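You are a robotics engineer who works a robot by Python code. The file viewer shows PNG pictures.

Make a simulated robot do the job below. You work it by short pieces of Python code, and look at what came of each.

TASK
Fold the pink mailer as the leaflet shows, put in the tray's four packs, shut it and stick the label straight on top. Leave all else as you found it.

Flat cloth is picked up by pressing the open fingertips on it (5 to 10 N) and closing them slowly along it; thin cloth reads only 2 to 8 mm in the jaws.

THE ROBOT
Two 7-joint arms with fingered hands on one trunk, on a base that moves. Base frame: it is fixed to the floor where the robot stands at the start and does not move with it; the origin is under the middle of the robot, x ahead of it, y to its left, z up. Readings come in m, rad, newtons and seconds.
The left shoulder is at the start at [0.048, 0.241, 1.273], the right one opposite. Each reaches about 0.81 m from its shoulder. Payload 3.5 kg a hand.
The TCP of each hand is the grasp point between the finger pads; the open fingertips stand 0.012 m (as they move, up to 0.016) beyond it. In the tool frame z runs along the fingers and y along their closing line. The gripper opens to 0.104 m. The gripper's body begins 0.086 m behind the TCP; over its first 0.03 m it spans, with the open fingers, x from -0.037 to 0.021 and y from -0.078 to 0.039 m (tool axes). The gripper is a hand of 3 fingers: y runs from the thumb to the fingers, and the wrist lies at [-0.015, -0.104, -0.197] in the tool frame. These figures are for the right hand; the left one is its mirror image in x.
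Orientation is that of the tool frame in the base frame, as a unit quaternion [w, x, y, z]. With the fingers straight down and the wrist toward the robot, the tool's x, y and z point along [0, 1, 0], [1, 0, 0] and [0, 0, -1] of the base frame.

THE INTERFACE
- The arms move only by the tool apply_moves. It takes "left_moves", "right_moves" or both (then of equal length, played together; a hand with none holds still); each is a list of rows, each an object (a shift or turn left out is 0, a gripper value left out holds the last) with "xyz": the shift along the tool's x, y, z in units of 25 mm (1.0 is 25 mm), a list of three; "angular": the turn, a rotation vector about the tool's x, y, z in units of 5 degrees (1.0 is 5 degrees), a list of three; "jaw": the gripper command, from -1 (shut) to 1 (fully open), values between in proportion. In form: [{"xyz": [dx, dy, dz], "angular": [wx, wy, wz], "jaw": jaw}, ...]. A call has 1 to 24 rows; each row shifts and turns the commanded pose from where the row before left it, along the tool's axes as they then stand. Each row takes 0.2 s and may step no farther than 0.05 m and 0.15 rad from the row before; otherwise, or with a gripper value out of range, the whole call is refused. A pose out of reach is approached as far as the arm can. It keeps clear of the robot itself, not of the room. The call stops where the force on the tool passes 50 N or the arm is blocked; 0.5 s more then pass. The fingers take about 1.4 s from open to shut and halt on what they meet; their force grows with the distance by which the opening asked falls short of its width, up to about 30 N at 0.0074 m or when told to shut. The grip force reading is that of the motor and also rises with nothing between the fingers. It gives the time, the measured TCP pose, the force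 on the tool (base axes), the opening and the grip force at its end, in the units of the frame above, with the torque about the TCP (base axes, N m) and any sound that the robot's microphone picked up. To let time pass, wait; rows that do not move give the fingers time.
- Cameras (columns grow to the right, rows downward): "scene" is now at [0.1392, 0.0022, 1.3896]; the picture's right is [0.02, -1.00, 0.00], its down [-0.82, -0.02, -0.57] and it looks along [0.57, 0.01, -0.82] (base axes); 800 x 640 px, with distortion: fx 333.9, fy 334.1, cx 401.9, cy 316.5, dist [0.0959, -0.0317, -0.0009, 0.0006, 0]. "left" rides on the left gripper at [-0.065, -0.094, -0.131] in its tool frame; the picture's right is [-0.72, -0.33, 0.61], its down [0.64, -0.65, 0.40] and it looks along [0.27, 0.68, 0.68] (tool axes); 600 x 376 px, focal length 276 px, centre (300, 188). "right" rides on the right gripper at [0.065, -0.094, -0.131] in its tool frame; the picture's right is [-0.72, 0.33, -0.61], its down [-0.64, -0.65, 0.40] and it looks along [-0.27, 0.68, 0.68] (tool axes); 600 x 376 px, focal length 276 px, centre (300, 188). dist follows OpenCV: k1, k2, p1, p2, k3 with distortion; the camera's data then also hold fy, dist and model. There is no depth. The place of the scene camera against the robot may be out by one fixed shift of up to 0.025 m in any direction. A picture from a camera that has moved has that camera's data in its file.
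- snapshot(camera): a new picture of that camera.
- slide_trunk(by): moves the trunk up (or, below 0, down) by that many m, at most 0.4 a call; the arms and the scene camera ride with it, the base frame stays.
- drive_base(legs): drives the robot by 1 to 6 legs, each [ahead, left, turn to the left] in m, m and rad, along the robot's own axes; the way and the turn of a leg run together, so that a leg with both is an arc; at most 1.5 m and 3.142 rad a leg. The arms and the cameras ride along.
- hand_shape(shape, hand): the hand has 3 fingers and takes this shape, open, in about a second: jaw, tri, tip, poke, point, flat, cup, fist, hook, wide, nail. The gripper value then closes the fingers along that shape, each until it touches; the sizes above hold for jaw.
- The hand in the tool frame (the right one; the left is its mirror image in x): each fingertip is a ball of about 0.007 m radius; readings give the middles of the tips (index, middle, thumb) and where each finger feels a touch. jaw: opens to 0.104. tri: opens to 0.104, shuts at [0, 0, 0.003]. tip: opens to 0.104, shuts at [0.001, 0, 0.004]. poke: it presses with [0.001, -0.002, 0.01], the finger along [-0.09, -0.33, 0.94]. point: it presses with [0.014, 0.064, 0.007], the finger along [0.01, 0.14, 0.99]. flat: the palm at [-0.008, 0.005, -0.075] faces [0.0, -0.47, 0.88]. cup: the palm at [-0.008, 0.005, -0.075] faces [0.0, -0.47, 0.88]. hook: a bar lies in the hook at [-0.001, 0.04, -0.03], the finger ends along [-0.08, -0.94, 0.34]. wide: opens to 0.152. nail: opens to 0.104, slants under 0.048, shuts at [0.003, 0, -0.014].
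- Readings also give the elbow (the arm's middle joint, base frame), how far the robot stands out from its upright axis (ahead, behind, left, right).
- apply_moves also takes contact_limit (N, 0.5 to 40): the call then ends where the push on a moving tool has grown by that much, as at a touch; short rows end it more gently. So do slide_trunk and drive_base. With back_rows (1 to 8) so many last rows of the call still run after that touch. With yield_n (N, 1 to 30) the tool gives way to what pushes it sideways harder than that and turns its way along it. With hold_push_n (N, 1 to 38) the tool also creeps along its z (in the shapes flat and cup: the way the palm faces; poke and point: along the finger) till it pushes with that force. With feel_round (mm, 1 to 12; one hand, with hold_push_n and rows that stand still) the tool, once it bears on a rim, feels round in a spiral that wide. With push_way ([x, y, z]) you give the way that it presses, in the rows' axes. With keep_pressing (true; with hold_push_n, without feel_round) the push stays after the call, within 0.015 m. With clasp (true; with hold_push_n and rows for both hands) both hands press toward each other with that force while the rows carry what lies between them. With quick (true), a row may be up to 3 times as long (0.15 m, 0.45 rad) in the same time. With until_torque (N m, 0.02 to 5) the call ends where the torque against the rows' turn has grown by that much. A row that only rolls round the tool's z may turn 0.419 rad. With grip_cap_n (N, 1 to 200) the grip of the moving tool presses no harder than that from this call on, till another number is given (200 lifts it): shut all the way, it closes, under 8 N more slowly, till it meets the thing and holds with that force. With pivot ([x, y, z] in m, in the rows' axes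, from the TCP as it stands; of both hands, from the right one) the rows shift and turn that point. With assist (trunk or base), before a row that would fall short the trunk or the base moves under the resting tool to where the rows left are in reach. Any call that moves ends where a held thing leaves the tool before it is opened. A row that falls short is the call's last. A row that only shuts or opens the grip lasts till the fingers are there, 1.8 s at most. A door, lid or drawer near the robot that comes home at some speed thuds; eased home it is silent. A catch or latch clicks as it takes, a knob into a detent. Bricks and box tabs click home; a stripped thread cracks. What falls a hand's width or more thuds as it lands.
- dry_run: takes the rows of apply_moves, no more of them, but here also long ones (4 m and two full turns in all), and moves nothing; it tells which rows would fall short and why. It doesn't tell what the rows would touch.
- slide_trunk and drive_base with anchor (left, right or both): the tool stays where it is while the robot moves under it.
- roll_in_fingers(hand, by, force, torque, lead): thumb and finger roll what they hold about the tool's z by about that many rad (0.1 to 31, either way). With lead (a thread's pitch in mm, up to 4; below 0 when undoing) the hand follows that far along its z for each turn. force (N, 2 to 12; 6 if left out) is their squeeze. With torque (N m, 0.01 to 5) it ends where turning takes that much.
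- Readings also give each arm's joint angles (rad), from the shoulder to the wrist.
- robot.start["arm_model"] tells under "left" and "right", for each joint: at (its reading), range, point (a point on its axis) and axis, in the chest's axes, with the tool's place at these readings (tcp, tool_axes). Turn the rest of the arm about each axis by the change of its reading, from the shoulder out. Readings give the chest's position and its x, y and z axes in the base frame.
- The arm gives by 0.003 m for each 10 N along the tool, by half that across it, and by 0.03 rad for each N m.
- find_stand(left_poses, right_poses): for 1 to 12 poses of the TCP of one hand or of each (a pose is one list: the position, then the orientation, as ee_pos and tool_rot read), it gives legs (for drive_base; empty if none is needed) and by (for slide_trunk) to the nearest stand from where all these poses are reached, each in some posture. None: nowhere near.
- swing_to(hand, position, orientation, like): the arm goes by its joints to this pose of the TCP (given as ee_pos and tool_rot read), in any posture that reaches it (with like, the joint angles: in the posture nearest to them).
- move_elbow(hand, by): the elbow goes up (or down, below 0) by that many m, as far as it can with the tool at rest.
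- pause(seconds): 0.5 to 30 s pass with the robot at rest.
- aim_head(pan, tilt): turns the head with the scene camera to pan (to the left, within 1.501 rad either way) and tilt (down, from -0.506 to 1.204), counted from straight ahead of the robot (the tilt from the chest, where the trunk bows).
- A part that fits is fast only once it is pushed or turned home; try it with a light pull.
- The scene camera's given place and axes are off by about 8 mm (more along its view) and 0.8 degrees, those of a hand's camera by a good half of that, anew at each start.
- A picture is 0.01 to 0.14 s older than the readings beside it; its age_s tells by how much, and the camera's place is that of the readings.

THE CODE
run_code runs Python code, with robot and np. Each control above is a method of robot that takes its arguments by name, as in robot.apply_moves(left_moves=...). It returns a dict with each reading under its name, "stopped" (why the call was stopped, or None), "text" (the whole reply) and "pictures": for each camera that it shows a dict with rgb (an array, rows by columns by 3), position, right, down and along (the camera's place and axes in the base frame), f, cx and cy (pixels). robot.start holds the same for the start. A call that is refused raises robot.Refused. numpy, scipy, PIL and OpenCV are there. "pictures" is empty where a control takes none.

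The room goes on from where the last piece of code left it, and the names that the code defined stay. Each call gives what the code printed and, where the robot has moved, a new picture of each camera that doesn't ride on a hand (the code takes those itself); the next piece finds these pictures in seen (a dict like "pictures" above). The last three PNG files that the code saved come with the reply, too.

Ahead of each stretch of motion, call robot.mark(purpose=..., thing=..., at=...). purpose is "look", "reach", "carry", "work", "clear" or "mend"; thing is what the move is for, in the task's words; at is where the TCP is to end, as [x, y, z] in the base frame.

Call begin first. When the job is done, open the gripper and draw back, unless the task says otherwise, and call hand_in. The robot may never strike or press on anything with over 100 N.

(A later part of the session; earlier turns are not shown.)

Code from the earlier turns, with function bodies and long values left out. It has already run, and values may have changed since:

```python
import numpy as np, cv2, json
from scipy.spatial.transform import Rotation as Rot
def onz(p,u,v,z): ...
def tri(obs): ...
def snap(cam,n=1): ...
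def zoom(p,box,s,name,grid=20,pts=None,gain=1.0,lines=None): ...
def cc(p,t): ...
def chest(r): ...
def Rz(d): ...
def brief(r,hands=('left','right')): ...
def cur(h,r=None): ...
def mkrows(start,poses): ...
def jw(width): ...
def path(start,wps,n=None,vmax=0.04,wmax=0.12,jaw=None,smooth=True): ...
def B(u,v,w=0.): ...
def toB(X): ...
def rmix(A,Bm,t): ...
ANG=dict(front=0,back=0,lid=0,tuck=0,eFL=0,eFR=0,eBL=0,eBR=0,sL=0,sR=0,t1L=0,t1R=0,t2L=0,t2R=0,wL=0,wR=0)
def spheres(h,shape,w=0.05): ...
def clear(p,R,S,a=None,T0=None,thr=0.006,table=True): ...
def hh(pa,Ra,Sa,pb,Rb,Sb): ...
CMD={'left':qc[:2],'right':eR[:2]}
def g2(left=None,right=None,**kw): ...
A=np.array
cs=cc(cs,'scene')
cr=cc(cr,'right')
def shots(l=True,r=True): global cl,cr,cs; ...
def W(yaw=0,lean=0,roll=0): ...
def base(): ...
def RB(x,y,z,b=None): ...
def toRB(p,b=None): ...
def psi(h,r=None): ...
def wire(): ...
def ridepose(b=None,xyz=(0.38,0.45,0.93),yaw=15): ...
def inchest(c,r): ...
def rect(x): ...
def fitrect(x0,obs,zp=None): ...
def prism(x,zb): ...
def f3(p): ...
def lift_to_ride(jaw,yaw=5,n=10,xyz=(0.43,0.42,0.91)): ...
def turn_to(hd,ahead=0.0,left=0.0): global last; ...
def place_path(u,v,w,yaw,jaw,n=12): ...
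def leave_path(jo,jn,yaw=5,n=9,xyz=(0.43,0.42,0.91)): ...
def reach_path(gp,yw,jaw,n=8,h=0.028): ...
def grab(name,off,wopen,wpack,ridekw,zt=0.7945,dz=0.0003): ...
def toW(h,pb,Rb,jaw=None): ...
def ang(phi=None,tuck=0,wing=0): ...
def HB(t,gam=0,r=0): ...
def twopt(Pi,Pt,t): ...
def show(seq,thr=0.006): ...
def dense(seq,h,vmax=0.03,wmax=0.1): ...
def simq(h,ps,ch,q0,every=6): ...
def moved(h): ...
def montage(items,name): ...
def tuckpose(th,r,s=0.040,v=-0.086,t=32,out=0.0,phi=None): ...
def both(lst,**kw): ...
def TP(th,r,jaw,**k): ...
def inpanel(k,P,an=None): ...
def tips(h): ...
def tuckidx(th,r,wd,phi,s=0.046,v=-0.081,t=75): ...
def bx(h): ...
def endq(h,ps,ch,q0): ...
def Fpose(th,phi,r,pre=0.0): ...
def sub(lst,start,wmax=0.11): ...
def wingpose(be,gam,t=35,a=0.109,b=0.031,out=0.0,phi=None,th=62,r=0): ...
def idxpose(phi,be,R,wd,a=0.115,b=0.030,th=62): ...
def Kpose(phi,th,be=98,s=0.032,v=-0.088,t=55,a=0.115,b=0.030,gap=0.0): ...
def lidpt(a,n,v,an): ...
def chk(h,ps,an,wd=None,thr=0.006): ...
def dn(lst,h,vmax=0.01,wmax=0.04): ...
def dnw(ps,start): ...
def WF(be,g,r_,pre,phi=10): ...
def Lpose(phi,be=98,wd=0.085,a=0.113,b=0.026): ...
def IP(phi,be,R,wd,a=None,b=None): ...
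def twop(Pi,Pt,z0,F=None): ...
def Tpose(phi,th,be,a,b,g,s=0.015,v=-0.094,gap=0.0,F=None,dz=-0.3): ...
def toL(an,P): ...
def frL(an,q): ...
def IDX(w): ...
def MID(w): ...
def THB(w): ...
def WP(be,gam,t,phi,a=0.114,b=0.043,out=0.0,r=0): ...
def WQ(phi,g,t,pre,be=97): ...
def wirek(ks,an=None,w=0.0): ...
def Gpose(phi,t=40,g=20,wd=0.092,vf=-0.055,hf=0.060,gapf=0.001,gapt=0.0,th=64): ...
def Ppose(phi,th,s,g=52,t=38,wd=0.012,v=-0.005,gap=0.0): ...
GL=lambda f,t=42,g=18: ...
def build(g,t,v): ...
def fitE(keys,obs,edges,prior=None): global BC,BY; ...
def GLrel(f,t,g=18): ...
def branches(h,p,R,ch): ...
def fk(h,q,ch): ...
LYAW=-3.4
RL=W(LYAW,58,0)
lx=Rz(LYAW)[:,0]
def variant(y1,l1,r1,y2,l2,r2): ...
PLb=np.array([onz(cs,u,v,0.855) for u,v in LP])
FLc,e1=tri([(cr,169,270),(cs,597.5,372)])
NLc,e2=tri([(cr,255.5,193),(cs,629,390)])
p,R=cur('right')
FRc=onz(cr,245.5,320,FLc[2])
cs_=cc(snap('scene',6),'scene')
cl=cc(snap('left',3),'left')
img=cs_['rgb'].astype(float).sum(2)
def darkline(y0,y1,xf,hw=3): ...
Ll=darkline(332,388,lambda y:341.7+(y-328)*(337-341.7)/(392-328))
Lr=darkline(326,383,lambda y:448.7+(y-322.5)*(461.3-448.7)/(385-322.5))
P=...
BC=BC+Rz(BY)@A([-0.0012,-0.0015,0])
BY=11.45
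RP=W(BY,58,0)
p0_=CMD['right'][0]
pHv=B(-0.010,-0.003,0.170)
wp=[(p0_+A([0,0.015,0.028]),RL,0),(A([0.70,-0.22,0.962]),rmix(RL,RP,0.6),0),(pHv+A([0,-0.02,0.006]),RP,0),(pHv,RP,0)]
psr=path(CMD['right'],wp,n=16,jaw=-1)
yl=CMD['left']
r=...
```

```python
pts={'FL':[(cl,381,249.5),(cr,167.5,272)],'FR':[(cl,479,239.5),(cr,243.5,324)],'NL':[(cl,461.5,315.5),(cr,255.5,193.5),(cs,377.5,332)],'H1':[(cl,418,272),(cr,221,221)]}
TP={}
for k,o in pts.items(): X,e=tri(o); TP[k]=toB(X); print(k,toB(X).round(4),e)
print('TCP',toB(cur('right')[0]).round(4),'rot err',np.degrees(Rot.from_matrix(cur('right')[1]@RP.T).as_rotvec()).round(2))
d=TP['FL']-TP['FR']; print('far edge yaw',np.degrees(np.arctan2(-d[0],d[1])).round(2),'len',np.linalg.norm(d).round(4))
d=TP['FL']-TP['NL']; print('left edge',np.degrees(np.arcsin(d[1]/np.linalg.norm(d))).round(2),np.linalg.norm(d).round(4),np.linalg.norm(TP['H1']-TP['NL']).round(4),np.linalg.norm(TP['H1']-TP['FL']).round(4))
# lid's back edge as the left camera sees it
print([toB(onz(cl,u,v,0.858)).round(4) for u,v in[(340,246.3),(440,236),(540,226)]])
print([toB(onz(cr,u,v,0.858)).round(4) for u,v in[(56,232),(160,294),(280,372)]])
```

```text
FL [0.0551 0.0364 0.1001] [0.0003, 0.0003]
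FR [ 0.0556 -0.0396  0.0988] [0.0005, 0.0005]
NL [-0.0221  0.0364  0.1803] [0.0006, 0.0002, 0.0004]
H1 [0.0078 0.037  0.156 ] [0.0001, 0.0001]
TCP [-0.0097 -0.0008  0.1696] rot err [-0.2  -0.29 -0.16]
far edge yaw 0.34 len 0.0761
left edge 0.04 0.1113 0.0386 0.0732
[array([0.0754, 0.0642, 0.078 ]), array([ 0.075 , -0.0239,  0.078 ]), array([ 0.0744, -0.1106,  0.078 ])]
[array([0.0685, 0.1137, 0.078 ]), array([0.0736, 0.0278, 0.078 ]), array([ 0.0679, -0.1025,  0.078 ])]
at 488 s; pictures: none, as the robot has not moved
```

```python
pr0=toB(CMD['right'][0]); print(pr0)
arc=[(-0.0097,0.163),(-0.0095,0.154),(-0.0100,0.148),(-0.0160,0.142),(-0.0215,0.135),(-0.0265,0.127),(-0.0305,0.119),(-0.0335,0.112),(-0.0348,0.108),(-0.035,0.107)]
psr=[[B(u,pr0[1]+0.001,w),RP,-1] for u,w in arc]
RPin=HB(60,5,0)
def pin(u,v,h,wd=0.012): # mirrored coordinates: v<0 is left
    return A([u,v,0.078+0.0062+h])-RPin@MID(wd)
pl0,Rl0=bx('left'); pHov=pin(0.040,-0.004,0.016)
psl=[[CMD['left'][0],CMD['left'][1],None]]*3+path(CMD['left'],[toW('left',pHov+A([0.002,-0.025,0.018]),RPin),toW('left',pHov,RPin)],n=7,jaw=None)
print([hh(a[0],a[1],spheres('right','jaw',0.003),b[0],b[1],spheres('left','jaw',0.012)) for a,b in zip(psr,psl)])
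print([ (RPin@f(0.012)).round(4) for f in(IDX,MID,THB)])
print(clear(psr[-1][0],RP,spheres('right','jaw',0.003),ANG,thr=0.012))
r=g2(left=psl,right=psr,dry=True)
if 'every row' in r['text']:
    robot.mark(purpose='carry',thing="label",at=psr[-1][0].tolist())
    r=g2(left=psl,right=psr)
    shots()
    LT_=[B(u,v,0.0785) for u,v in[(0.056,0.037),(0.056,-0.039),(-0.058,-0.039),(-0.058,0.037),(0.056,0.037)]]
    zoom(cs,(325,290,480,430),6.4,'a.png',gain=1.3,grid=10,lines=[LT_])
    zoom(cr,(0,100,400,376),2.5,'b.png',grid=20,gain=1.3,lines=[LT_])
    zoom(cl,(200,100,600,376),2.5,'c.png',grid=20,gain=1.2,lines=[LT_])
```

```text
[-0.01  -0.003  0.17 ]
['i0-t2 72', 'i0-t1 71', 'i0-t1 70', 'i0-t1 65', 'i0-t1 52', 'i2-t3 41', 'i3-t3 30', 'i3-t3 22', 'i3-t4 15', 'i3-t4 12']
[array([ 0.0126,  0.0061, -0.0005]), array([ 0.0113, -0.0085, -0.009 ]), array([-0.0146,  0.0028, -0.0026])]
lid:t3_[9]
every row is in reach
left fingertips at the last pose, as now bent (base frame): [[0.772, -0.016, 0.889], [0.768, -0.002, 0.882], [0.745, -0.018, 0.887]]
right fingertips at the last pose, as now bent (base frame): [[0.7, -0.016, 0.889], [0.704, -0.033, 0.889], [0.695, -0.023, 0.881]]
t 490.6 stopped: None
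left [ 0.7573 -0.0141  0.888 ] [0.21, 0.577, 0.774, -0.154] F [0.3, 0.3, 0.3] M [0.0, 0.0, 0.0] w 0.0131 gf 0.1 q [1.023, 0.405, -1.454, 1.545, 0.34, -0.853, 1.751]
right [ 0.6955 -0.0235  0.8872] [0.31, 0.554, 0.676, 0.375] F [0.2, -0.2, -0.3] M [0.0, -0.02, -0.01] w 0.0012 gf 11.8 q [0.358, 0.183, -1.253, 1.433, -1.435, -1.168, 1.838]
  * right_touch [[0.0064, -0.0007, 0.0029], [-0.0107, 0.0001, 0.0019], [0.0002, -0.0012, 0.0018]]
  * left joints allow a turn about the tool's z of [1.92, -1.92]
  * right joints allow a turn about the tool's z of [0.698, -3.491]
at 491 s; pictures: scene, a.png, b.png, c.png
```

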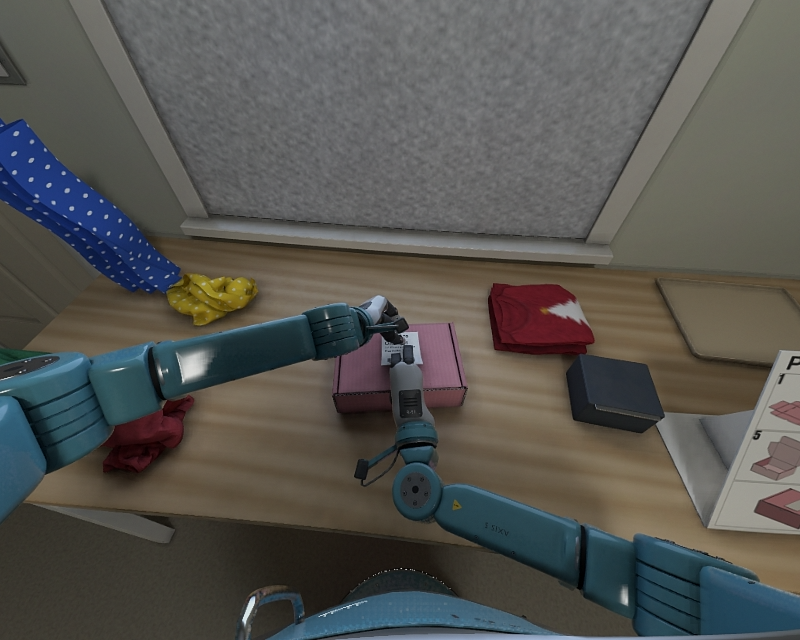

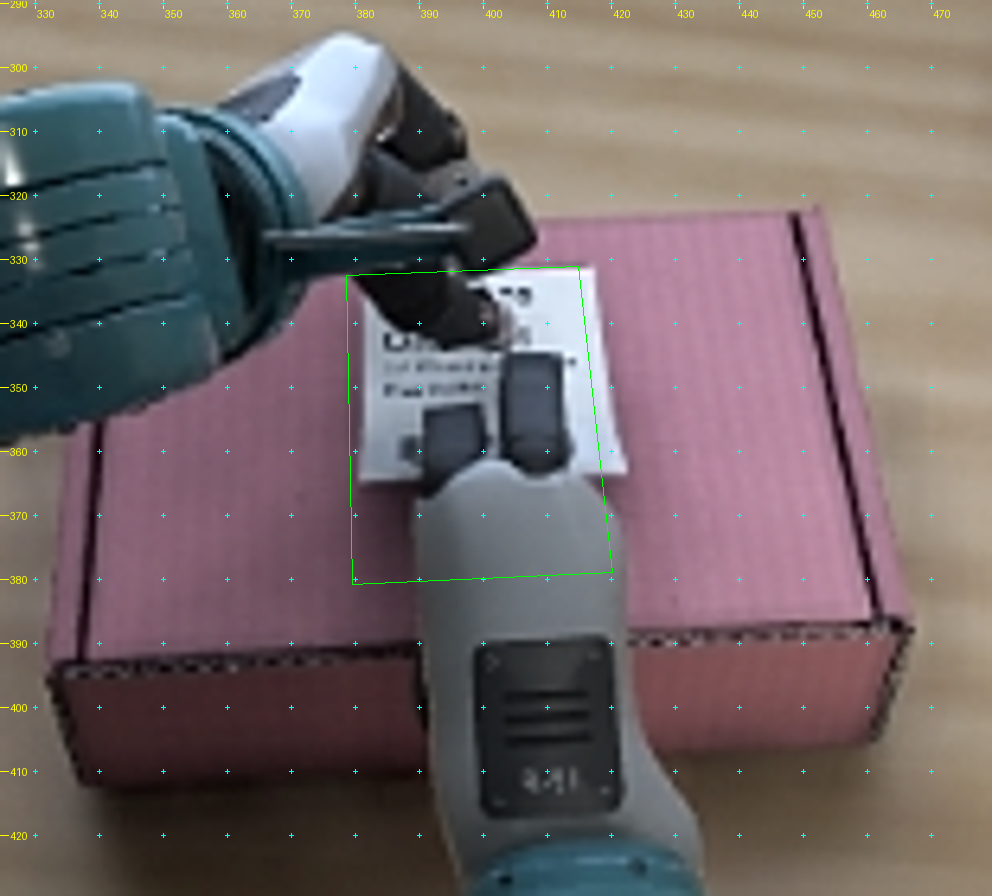

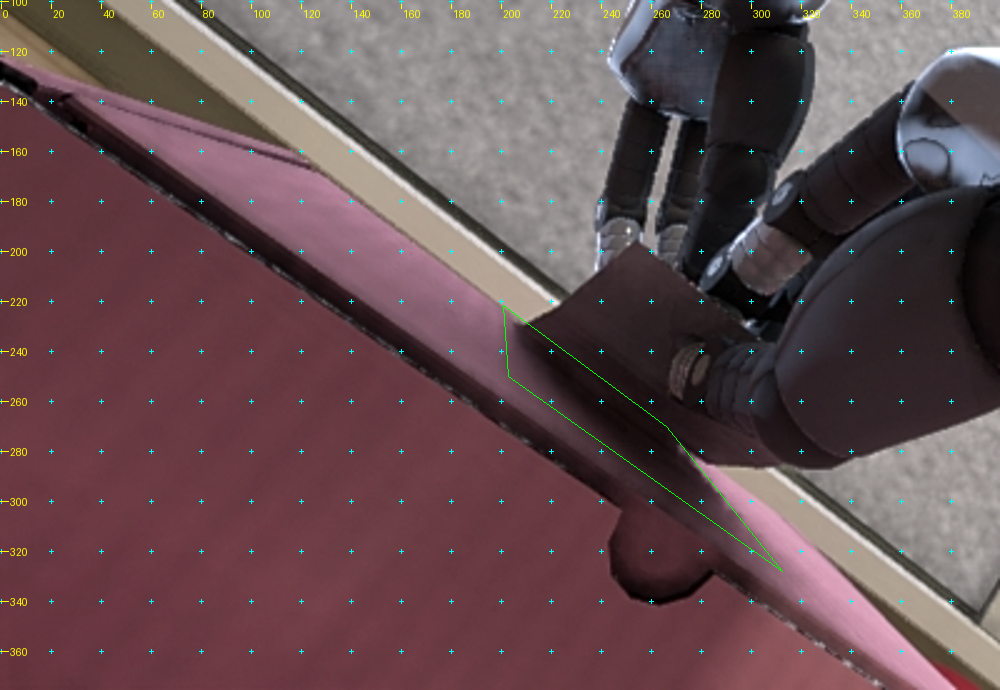

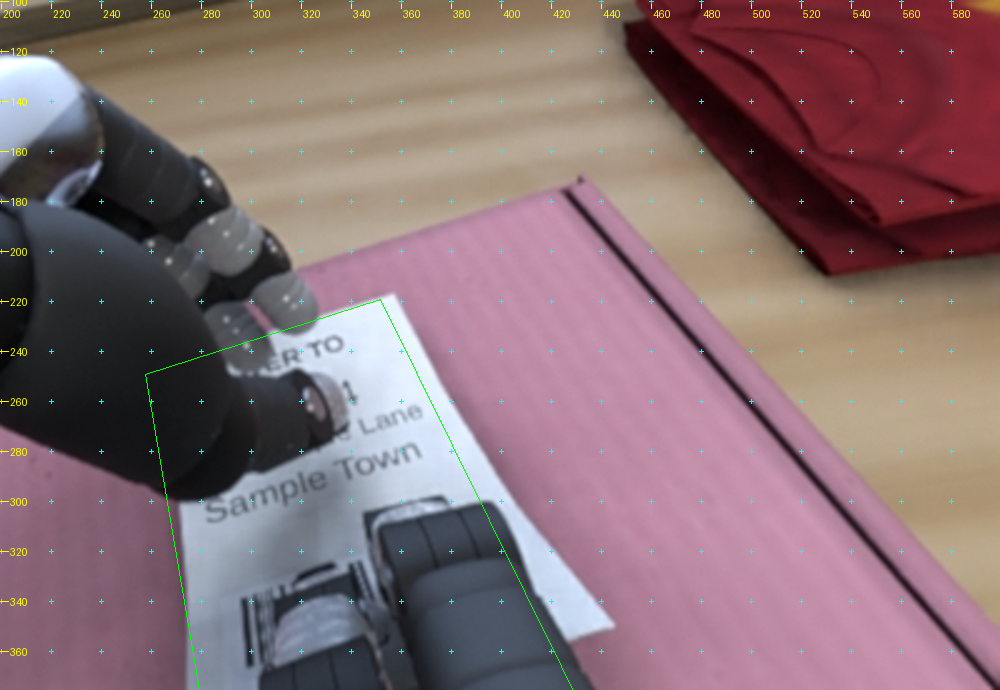

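```python
P=np.array([toB(onz(cl,u,v,0.8585)) for u,v in[(326,227.5),(357.5,217),(374.5,253)]]); print(P.round(4))
G=np.array([toB(onz(cl,u,v,0.858)) for u,v in[(426,176),(598,374)]]); print('gap yaw',np.degrees(np.arctan2(*((G[0]-G[1])[[1,0]]))).round(2),'label right edge',np.degrees(np.arctan2(*((P[1]-P[2])[[1,0]]))).round(2))
S_=np.array([toB(onz(cs,u,v,0.8585)) for u,v in[(381.5,332.5),(417.3,331.2)]]); print(S_.round(4))
N_=np.array([toB(onz(cs,u,v,0.897)) for u,v in[(380.5,364.7),(422.5,363.3)]]); print(N_.round(4))
ok=abs(np.degrees(np.arctan2(*((P[1]-P[2])[[1,0]]))))<3
if ok:
    psl=[toW('left',pin(0.040,0.002,h),RPin) for h in(0.010,0.005,0.002,0,-0.002,-0.004,-0.006)]
    robot.mark(purpose='work',thing="label",at=psl[-1][0].tolist())
    r=g2(left=psl,contact_limit=5)
    r=robot.pause(seconds=0.5); last=r; brief(r)
    shots()
    zoom(cl,(200,100,600,376),2.5,'c.png',grid=20,gain=1.2,lines=[LT_])
```

```text
[[ 0.0559 -0.0178  0.0785]
 [ 0.0563 -0.0438  0.0785]
 [ 0.0236 -0.0428  0.0785]]
gap yaw 0.51 label right edge -1.68
[[ 0.056   0.0311  0.0785]
 [ 0.0555 -0.0441  0.0785]]
[[-0.0473  0.0338  0.117 ]
 [-0.0485 -0.0422  0.117 ]]
t 492.7 stopped: stopped in row 7 (left hand): the force on the tool changed by as much as was asked; the commanded pose now lies on the row's line, as far along as the tool got
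left [ 0.76   -0.0185  0.875 ] [0.211, 0.578, 0.774, -0.153] F [-1.1, 0.8, 3.2] M [0.02, 0.0, -0.01] w 0.0122 gf 0.1 q [0.998, 0.37, -1.45, 1.484, 0.312, -0.824, 1.749]
  * left_touch [None, [0.0147, 0.0101, 0.0129], None]
  * right_touch [[0.0066, 0.0, 0.002], [-0.011, 0.0003, 0.0029], [0.0001, -0.0006, 0.0016]]
  * left joints allow a turn about the tool's z of [1.745, -1.745]
  * stopped in row 7 (left hand) the force on the tool changed by as much as was asked; the commanded pose now lies on the row's line, as far along as the tool got
t 493.2 stopped: None
left [ 0.7596 -0.0192  0.8748] [0.211, 0.578, 0.774, -0.153] F [0.1, 0.8, 3.2] M [0.05, -0.03, 0.0] w 0.013 gf 0.1 q [0.997, 0.372, -1.45, 1.489, 0.311, -0.826, 1.749]
right [ 0.6955 -0.0236  0.8873] [0.31, 0.554, 0.676, 0.375] F [0.6, -0.5, -0.3] M [0.02, 0.02, -0.01] w 0.0016 gf 12.2 q [0.358, 0.183, -1.253, 1.433, -1.435, -1.166, 1.838]
  * left_mean force [-0.76, 0.39, 2.69]
  * left_touch [None, [0.0151, 0.0106, 0.0121], None]
  * right_mean force [-0.12, -0.41, -0.62]
  * right_touch [[0.006, -0.0001, 0.0024], [-0.0112, -0.0009, 0.003], [0.0006, -0.0015, 0.0024]]
at 493 s; pictures: scene, c.png
```

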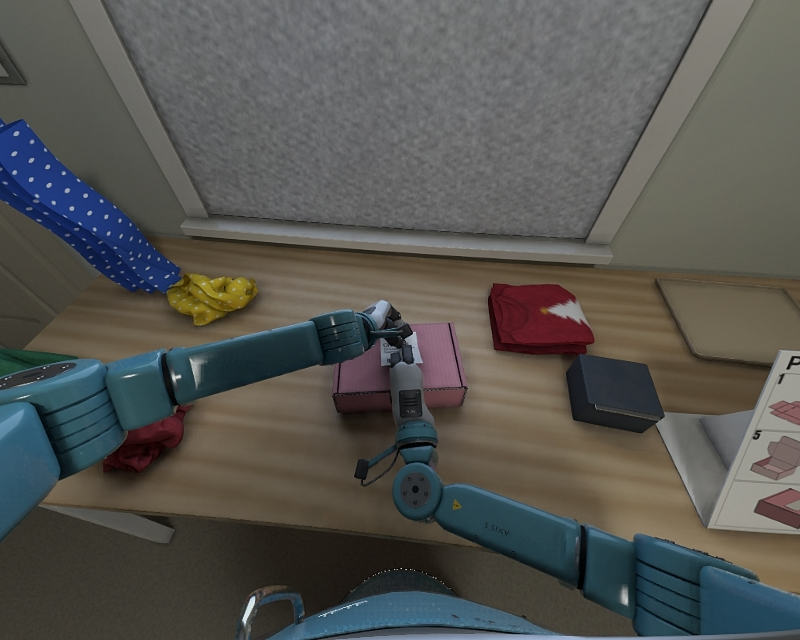

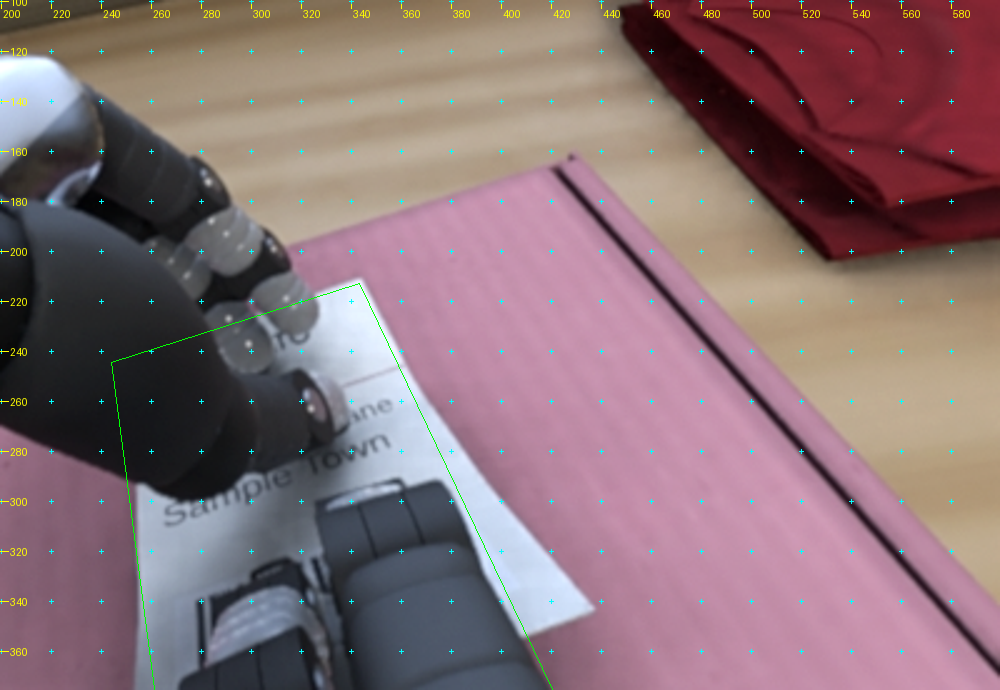

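```python
zoom(cl,(300,150,480,330),5.5,'c.png',grid=10,gain=1.1)
P=np.array([toB(onz(cl,u,v,0.8585)) for u,v in[(325,216.5),(343.5,210.5),(359.5,246)]]); print(P.round(4))
G=np.array([toB(onz(cl,u,v,0.858)) for u,v in[(422,167),(599,368)]]); print(G.round(4))
zoom(cs,(360,310,440,390),12,'a.png',gain=1.2,grid=10,lines=[LT_])
```

```text
[[ 0.0578 -0.0254  0.0785]
 [ 0.0579 -0.0399  0.0785]
 [ 0.0263 -0.0393  0.0785]]
[[ 0.0757 -0.1131  0.078 ]
 [-0.0669 -0.1139  0.078 ]]
at 493 s; pictures: c.png, a.png
```

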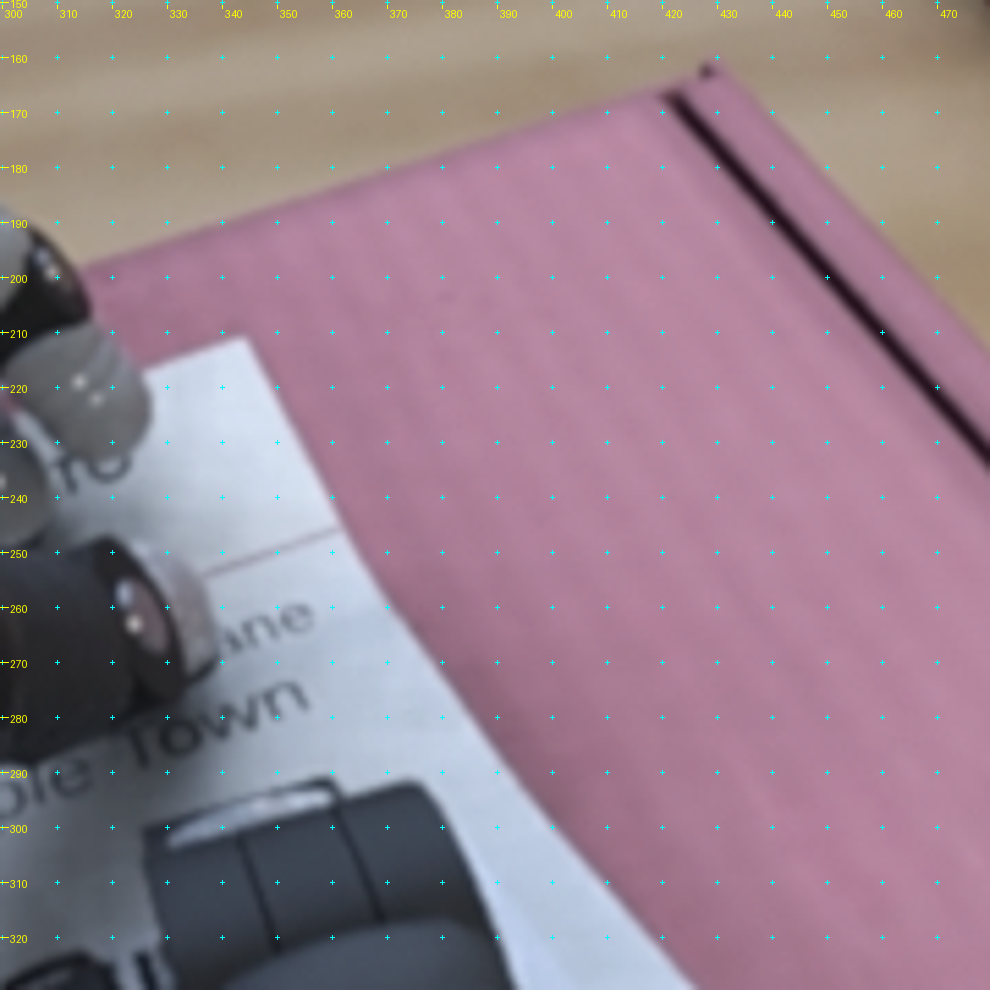

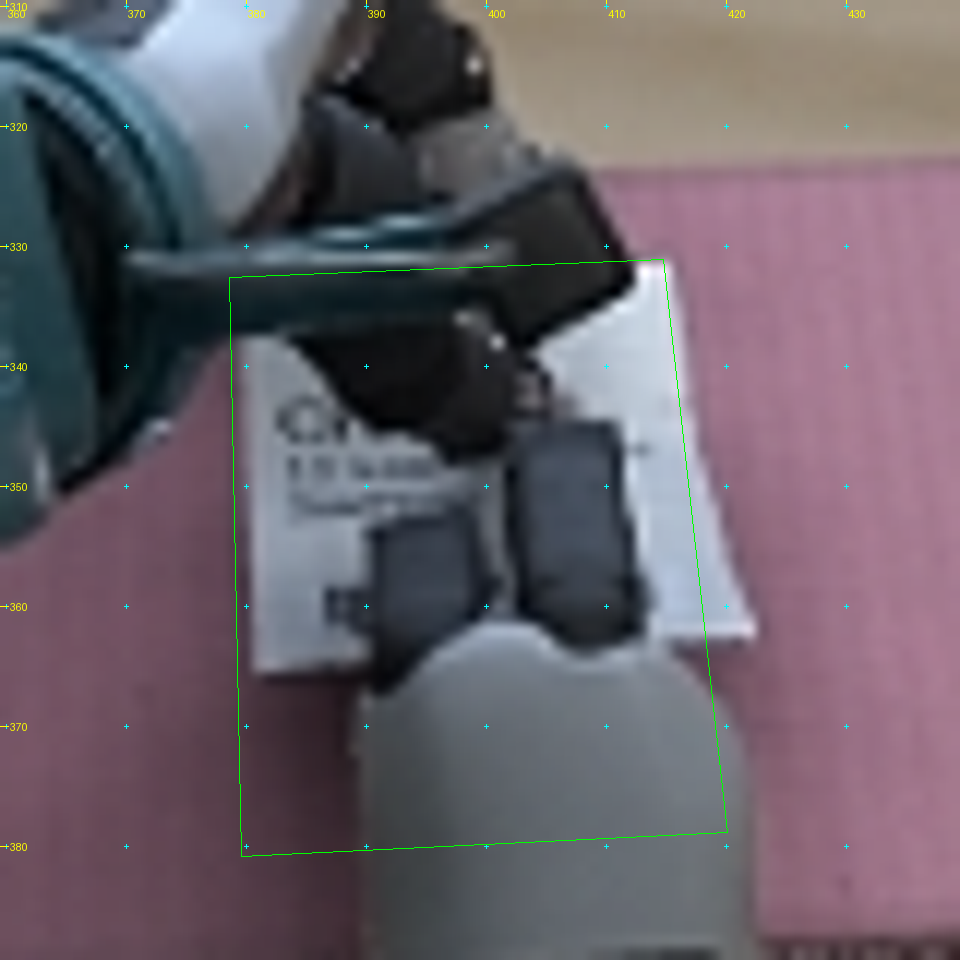

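```python
pr0=toB(CMD['right'][0])
rows=[(0,0.003,jw(0.010)),(0,0.005,jw(0.010)),(-0.006,0.006,jw(0.012)),(-0.016,0.006,jw(0.012)),(-0.028,0.006,jw(0.012)),(-0.042,0.008,jw(0.012))]
psr=[[B(pr0[0]+du,pr0[1],pr0[2]+dw),RP,j if i<2 else jw(0.010)] for i,(du,dw,j) in enumerate(rows)]
Rrest=W(25,40,0); prest=A([0.60,-0.24,0.98])
ps2=path(psr[-1],[(B(-0.088,-0.04,0.135),rmix(RP,Rrest,0.2),0),(prest,Rrest,0)],n=9,jaw=jw(0.06))
ps2[0][2]=jw(0.010)
psr+=ps2
r=g2(right=psr,dry=True)
if 'every row' in r['text']:
    robot.mark(purpose='clear',thing="label",at=prest.tolist())
    r=g2(right=psr); brief(last,['left'])
    shots()
    zoom(cs,(325,290,480,430),6.4,'a.png',gain=1.3,grid=10,lines=[LT_])
    zoom(cl,(200,100,600,376),2.5,'c.png',grid=20,gain=1.2,lines=[LT_])
```

```text
every row is in reach
right fingertips at the last pose, as now bent (base frame): [[0.603, -0.233, 0.981], [0.611, -0.248, 0.981], [0.598, -0.242, 0.975]]
t 496.6 stopped: None
right [ 0.5991 -0.2428  0.9809] [0.186, 0.505, 0.793, 0.287] F [0.3, -0.1, 0.9] M [0.0, 0.0, -0.01] w 0.0573 gf 0.0 q [0.11, 1.279, -1.122, 2.513, -0.995, -0.99, 1.742]
  * right_touch [None, None, [0.0004, -0.0295, 0.0048]]
  * right joints allow a turn about the tool's z of [0.0, -0.873]
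t 496.6 stopped: None
left [ 0.7598 -0.0195  0.8729] [0.211, 0.577, 0.774, -0.154] F [-0.5, -0.6, 0.9] M [-0.03, 0.03, -0.01] w 0.0135 gf 0.1 q [0.995, 0.372, -1.45, 1.484, 0.311, -0.822, 1.749]
  * right_touch [None, None, [0.0004, -0.0295, 0.0048]]
  * right joints allow a turn about the tool's z of [0.0, -0.873]
at 497 s; pictures: scene, a.png, c.png
```

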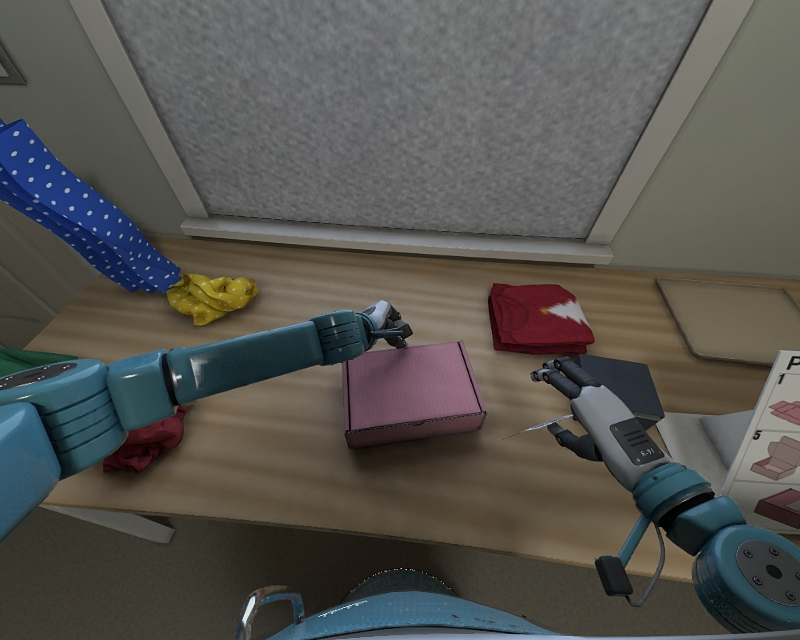

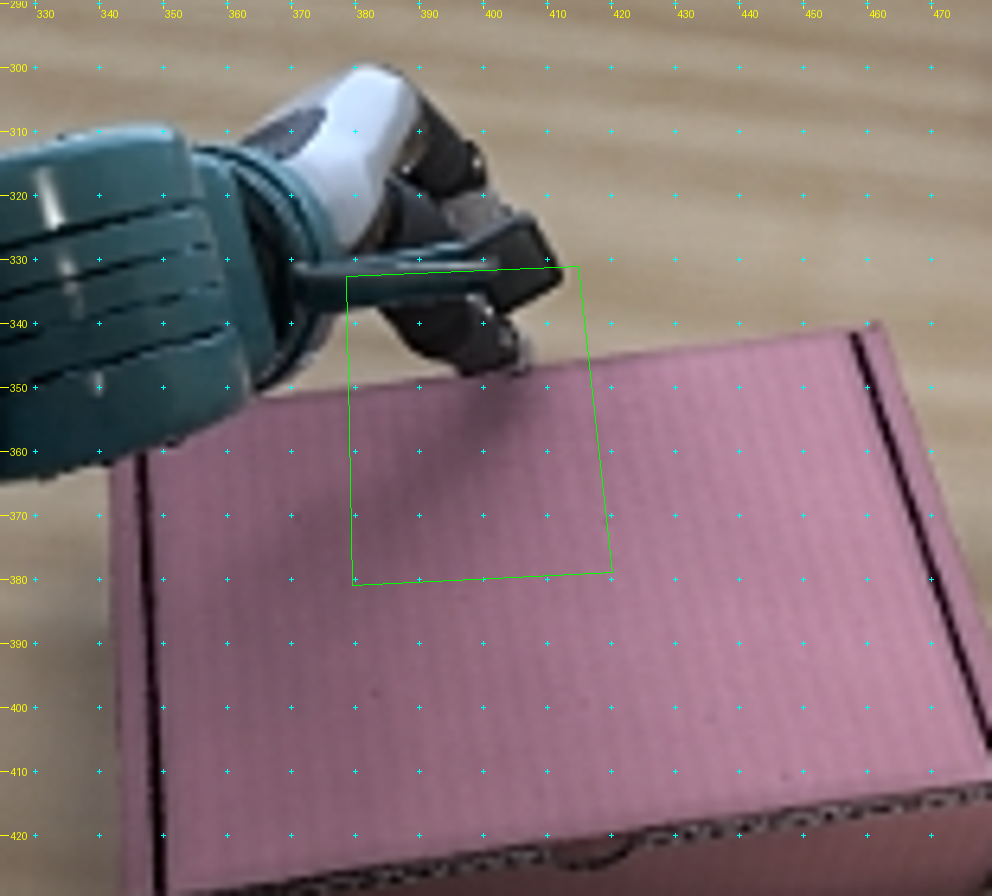

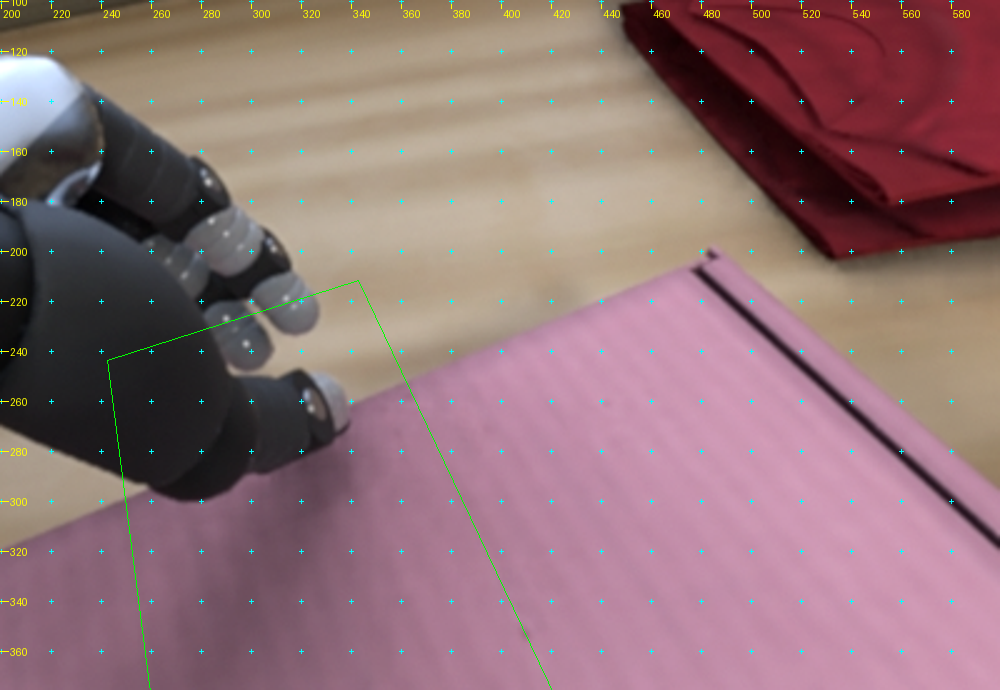

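```python
zoom(cr,(0,0,600,376),1.7,'b.png',grid=50,gain=1.3)
zoom(cs,(480,350,640,480),6.2,'a.png',gain=1.4,grid=10)
print(last['text'][:1500])
```

```text
time: 496.6
left_ee_pos: [0.7598, -0.0195, 0.8729]
left_tool_rot: [0.211, 0.577, 0.774, -0.154]
left_ft_force: [-0.5, -0.6, 0.9]
left_moment: [-0.03, 0.03, -0.01]
left_gripper_width: 0.0135
left_finger_force: 0.1
left_shape: jaw
left_fingertips: [[-0.0053, 0.0135, 0.0052], [0.0105, 0.013, 0.0038], [-0.0005, -0.0142, 0.0034]]
left_joint angles: [0.995, 0.372, -1.45, 1.484, 0.311, -0.822, 1.749]
left_elbow: [0.4526, 0.2666, 1.1014]
right_ee_pos: [0.5991, -0.2428, 0.9809]
right_tool_rot: [0.186, 0.505, 0.793, 0.287]
right_ft_force: [0.3, -0.1, 0.9]
right_moment: [0.0, 0.0, -0.01]
right_gripper_width: 0.0573
right_finger_force: 0.0
right_shape: jaw
right_fingertips: [[0.0072, 0.0367, 0.0041], [-0.0106, 0.037, 0.0034], [-0.0005, -0.0366, 0.0015]]
right_touch: [-, -, [0.0004, -0.0295, 0.0048]]
right_joint angles: [0.11, 1.279, -1.122, 2.513, -0.995, -0.99, 1.742]
right_elbow: [0.3746, -0.6017, 1.1624]
right joints allow a turn about the tool's z of: [0.0, -0.873]
trunk travel left (down, up): [-0.37, 0.384]
robot x, y, heading: [0.2277, -0.0991, 0.164]
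stands out: [0.588, 0.24, 0.389, 0.586]
chest position: [0.2556, -0.0921, 1.2758]
chest axes: [[0.9836, 0.1627, -0.0783], [-0.1632, 0.9866, 0.0], [0.0772, 0.0127, 0.9969]]
head pan, tilt: [-0.03, 0.859]
at 497 s; pictures: b.png, a.png
```

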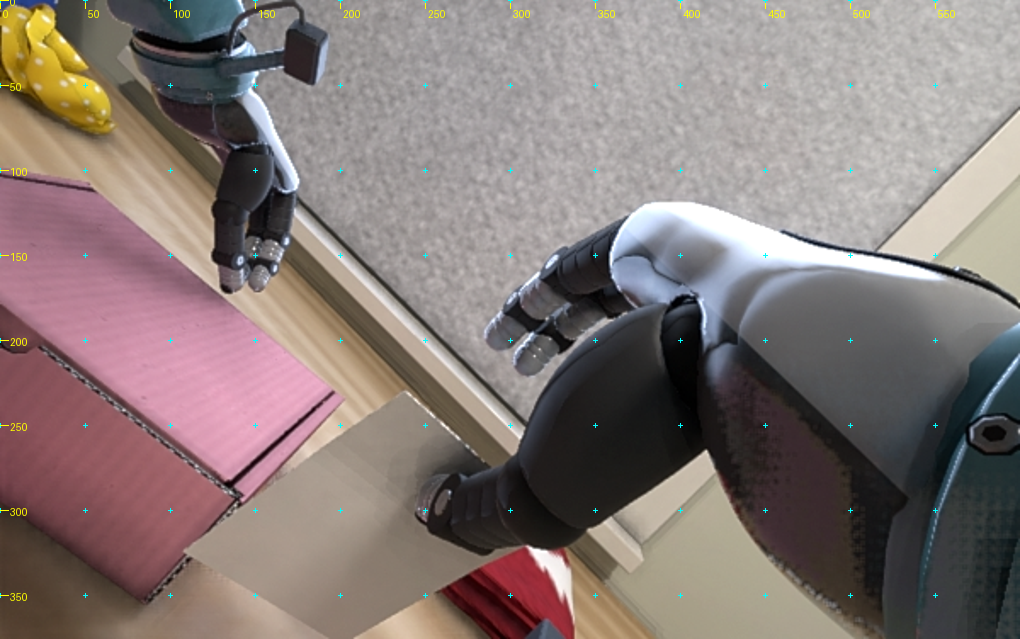

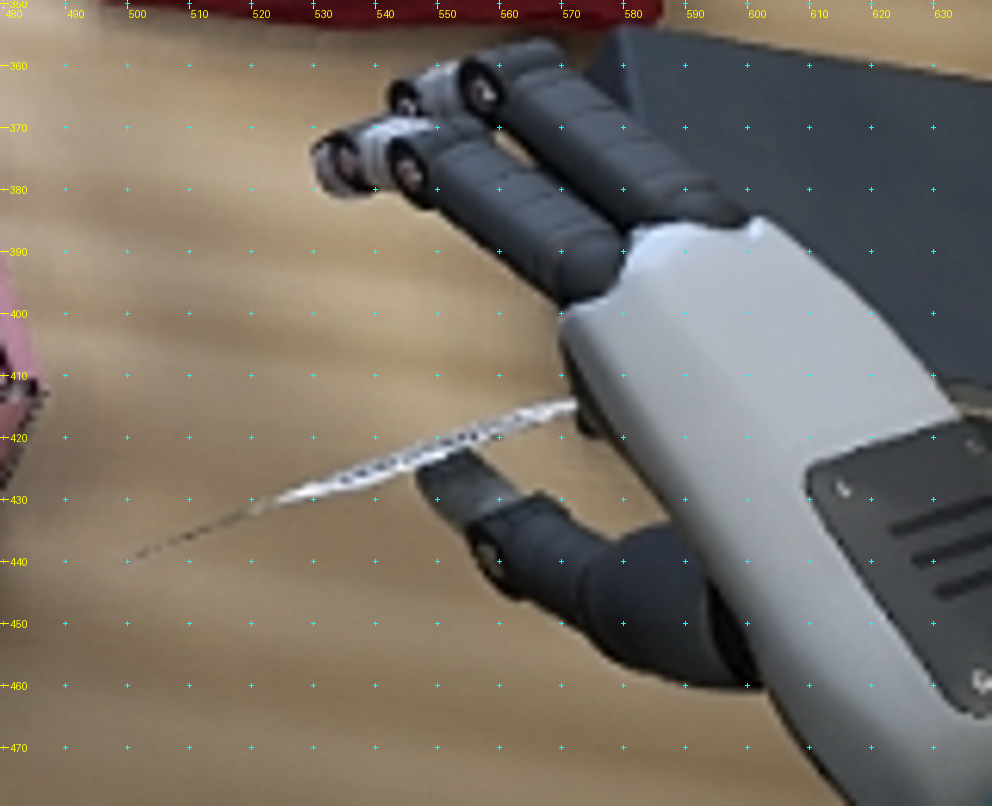

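```python
zoom(cs,(335,330,495,455),6.2,'a.png',gain=1.4,grid=10)
zoom(cr,(90,200,340,376),4,'b.png',grid=10,gain=1.4)
def boxfit(cam,l0,l1,r0,r1,back,front):
    global BC,BY,img
    img=cam['rgb'].astype(float).sum(2); out=[]
    for a,b in((l0,l1),(r0,r1)):
        L_=darkline(int(a[1])+3,int(b[1])-3,lambda y:a[0]+(y-a[1])*(b[0]-a[0])/(b[1]-a[1]))
        P=np.array([onz(cam,u,v,0.857) for u,v in L_]); c=P.mean(0); d=np.linalg.svd(P[:,:2]-c[:2])[2][0]; d*=np.sign(d[0]); out.append((c,np.degrees(np.arctan2(d[1],d[0]))))
    Pb=np.array([onz(cam,u,v,0.858) for u,v in back]); Pf=np.array([onz(cam,u,v,0.858) for u,v in front])
    ys=[out[0][1],out[1][1]]+[np.degrees(np.arctan2(-(P[0]-P[-1])[0],(P[0]-P[-1])[1])) for P in(Pb,Pf)]
    BY=float(np.mean(ys)); Rb=Rz(BY); v0=np.mean([o[0]@Rb[:,1] for o in out]); ub=(Pb@Rb[:,0]).mean(); uf=(Pf@Rb[:,0]).mean()
    BC=Rb@A([(ub+uf)/2+0.0003,v0,0.78]); print(np.round(ys,2),BC.round(4),'depth',round(ub-uf,4))
```

```text
at 497 s; pictures: a.png, b.png
```

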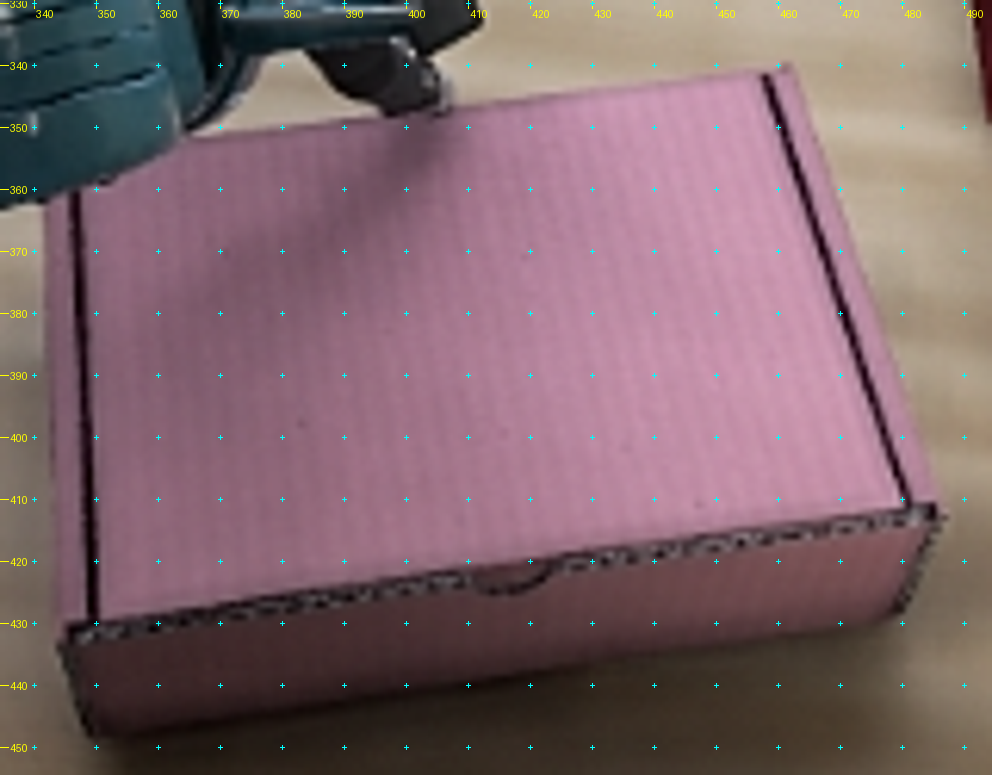

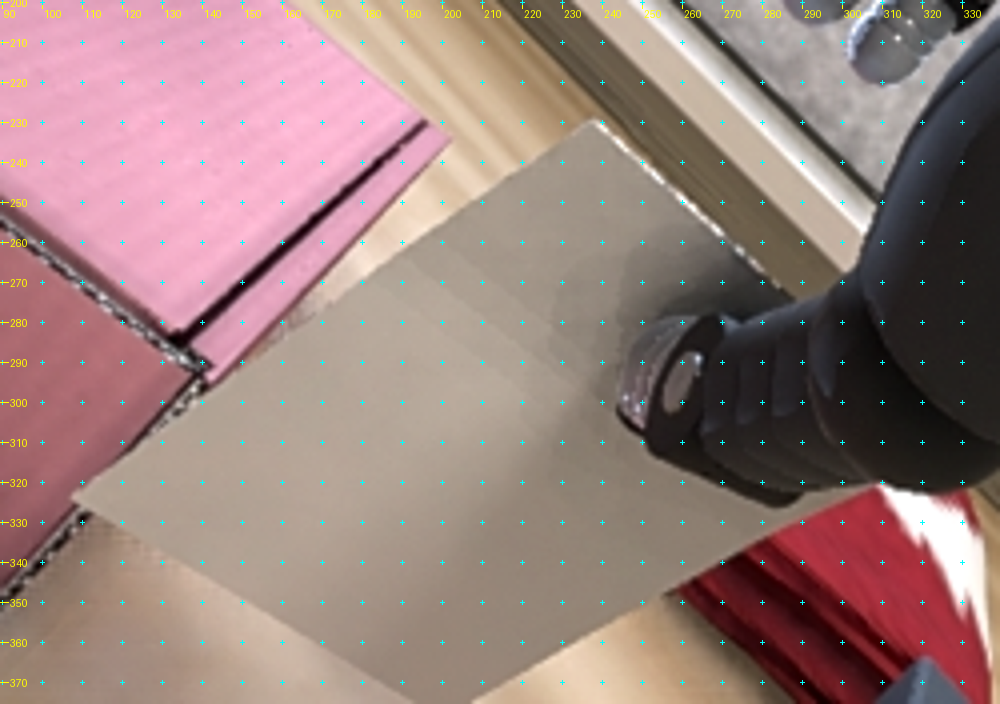

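```python
cs_=cc(snap('scene',6),'scene')
boxfit(cs_,(346.3,360),(349.5,429.5),(458,341.5),(481,410.5),[(366,351.7),(457,341)],[(351,429.3),(480,410.5)])
NLc,e1=tri([(cr,237.5,229.5),(cs,524,430.3)]); FLc,e2=tri([(cr,107.5,323.5),(cs,501,439.2)]); print(NLc,e1,FLc,e2,np.linalg.norm(NLc-FLc))
p,R=cur('right'); print('tool NL',(R.T@(NLc-p)).round(4),'FL',(R.T@(FLc-p)).round(4))
for T in tips('left'): print(toB(T).round(4))
print(toRB(BC) if 'toRB' in globals() else '')
for lean in(58,45,35,25):
    for uu in(-0.035,):
        R=W(BY,lean,0); pk=B(uu,0,0.115); print(lean,branches('right',pk,R,chest(last)).split('\n')[:2])
        ps=path(CMD['right'],[(B(-0.03,-0.08,0.2),R,0),(pk,R,0),(pk-Rz(BY)[:,0]*0.035,R,0)],n=16)
        print(robot.dry_run(right_moves=mkrows(CMD['right'],ps))['text'].split('\n')[0])
```

```text
[16.42 16.76 16.56 16.82] [ 0.6746 -0.0436  0.78  ] depth 0.1522
[ 0.562  -0.2155  0.9724] [0.0078, 0.0078] [ 0.5816 -0.2008  0.8696] [0.0031, 0.0031] 0.1056477597311946
tool NL [ 0.0404 -0.0223 -0.0078] FL [ 0.0461 -0.0699  0.0863]
[ 0.1021 -0.0085  0.0912]
[0.1016 0.0058 0.0844]
[ 0.0744 -0.0035  0.0901]
[ 0.4499 -0.0182  0.78  ]
58 ['d0.428 Wr[ 0.43 -0.13  0.91] ', '      neg psi 6..99 [ 0.18  0.34 -1.21  1.69 -1.54 -1.09  1.8 ] el[ 0.37 -0.39  0.98] arm222']
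every row is in reach
45 ['d0.391 Wr[ 0.44 -0.13  0.96] ', '      neg psi 6..99 [ 0.2   0.36 -1.18  1.87 -1.15 -1.07  1.48] el[ 0.37 -0.4   0.99] arm215']
every row is in reach
35 ['d0.370 Wr[ 0.46 -0.12  1.  ] ', '      neg psi 6..99 [ 0.23  0.35 -1.13  1.97 -0.86 -1.13  1.26] el[ 0.38 -0.4   0.99] arm210']
every row is in reach
25 ['d0.358 Wr[ 0.47 -0.12  1.03] ', '      neg psi 6..99 [ 0.28  0.32 -1.07  2.02 -0.59 -1.24  1.07] el[ 0.4  -0.38  0.99] arm206']
every row is in reach
at 497 s; pictures: scene
```

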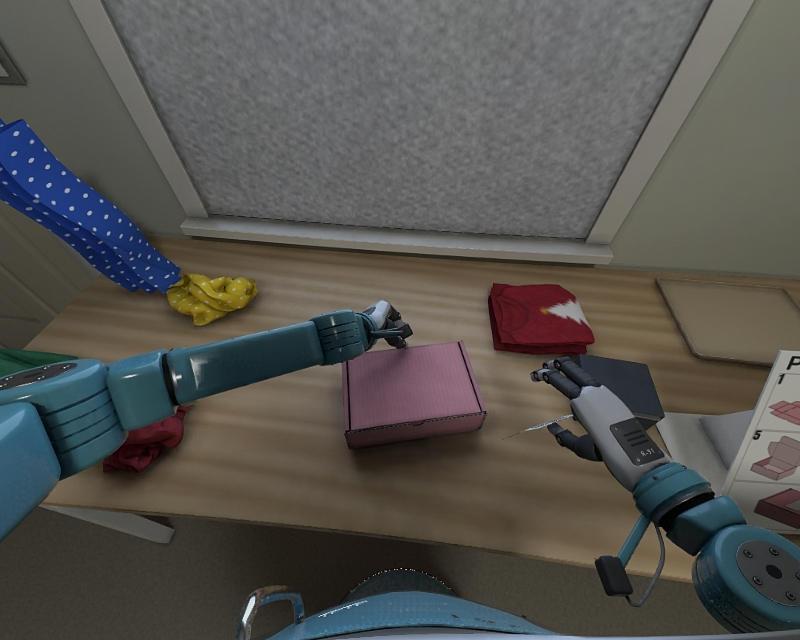

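```python
CMD['right']=list(cur('right')); CMD['left']=list(cur('left'))
RP=W(BY,58,0); pHv=B(0.022,0.0,0.213)
psr=path(CMD['right'],[(B(0.0,-0.11,0.222),rmix(CMD['right'][1],RP,0.7),0),(pHv,RP,0)],n=12,jaw=None)
pl0,Rl0=bx('left'); RWt=HB(48,8,8)
psl=path(CMD['left'],[toW('left',pl0+A([0,-0.025,0.022]),rmix(Rl0,RWt,0.3)),toW('left',A([0.04,-0.095,0.135]),RWt)],n=8,jaw=jw(0.020))
psl+=[psl[-1]]*4
print([hh(a[0],a[1],spheres('right','jaw',0.06),b[0],b[1],spheres('left','jaw',0.02)) for a,b in zip(psr,psl)][::2]+[hh(psr[-1][0],RP,spheres('right','jaw',0.06),psl[-1][0],psl[-1][1],spheres('left','jaw',0.02))]); chk('left',psl,ANG,thr=0.006)
r=g2(left=psl,right=psr,dry=True)
if 'every row' in r['text']:
    robot.mark(purpose='mend',thing="label",at=pHv.tolist())
    r=g2(left=psl,right=psr)
    shots()
    zoom(cs,(335,300,495,455),6.2,'a.png',gain=1.3,grid=10)
    zoom(cr,(0,150,400,376),2.5,'b.png',grid=20,gain=1.3)
    zoom(cl,(250,50,600,376),2.8,'c.png',grid=20,gain=1.2)
```

```text
['i1-cam 163', 'i3-cam 162', 'i7-cam 175', 'cam-cam 147', 'cam-cam 109', 'cam-cam 74', 'cam-cam 67']
every row is in reach
left fingertips at the last pose, as now bent (base frame): [[0.7, 0.058, 0.919], [0.696, 0.07, 0.908], [0.674, 0.052, 0.912]]
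right fingertips at the last pose, as now bent (base frame): [[0.717, -0.022, 1.023], [0.722, -0.039, 1.023], [0.68, -0.04, 0.962]]
t 499.8 stopped: None
left [0.6853 0.0594 0.9158] [0.341, 0.522, 0.769, -0.143] F [0.0, 0.5, -0.5] M [0.0, -0.03, 0.02] w 0.0209 gf 0.2 q [0.688, 0.764, -1.269, 1.976, -0.138, -0.805, 2.075]
right [ 0.6962 -0.0356  0.9939] [0.291, 0.522, 0.701, 0.389] F [-0.2, 0.6, -0.6] M [0.03, 0.02, 0.02] w 0.0584 gf 0.1 q [0.403, 0.349, -1.196, 1.906, -1.182, -1.103, 1.482]
  * right_touch [None, None, [-0.0005, -0.0324, 0.0044]]
  * left joints allow a turn about the tool's z of [5.585, -2.269]
  * right joints allow a turn about the tool's z of [0.873, -5.585]
at 500 s; pictures: scene, a.png, b.png, c.png
```

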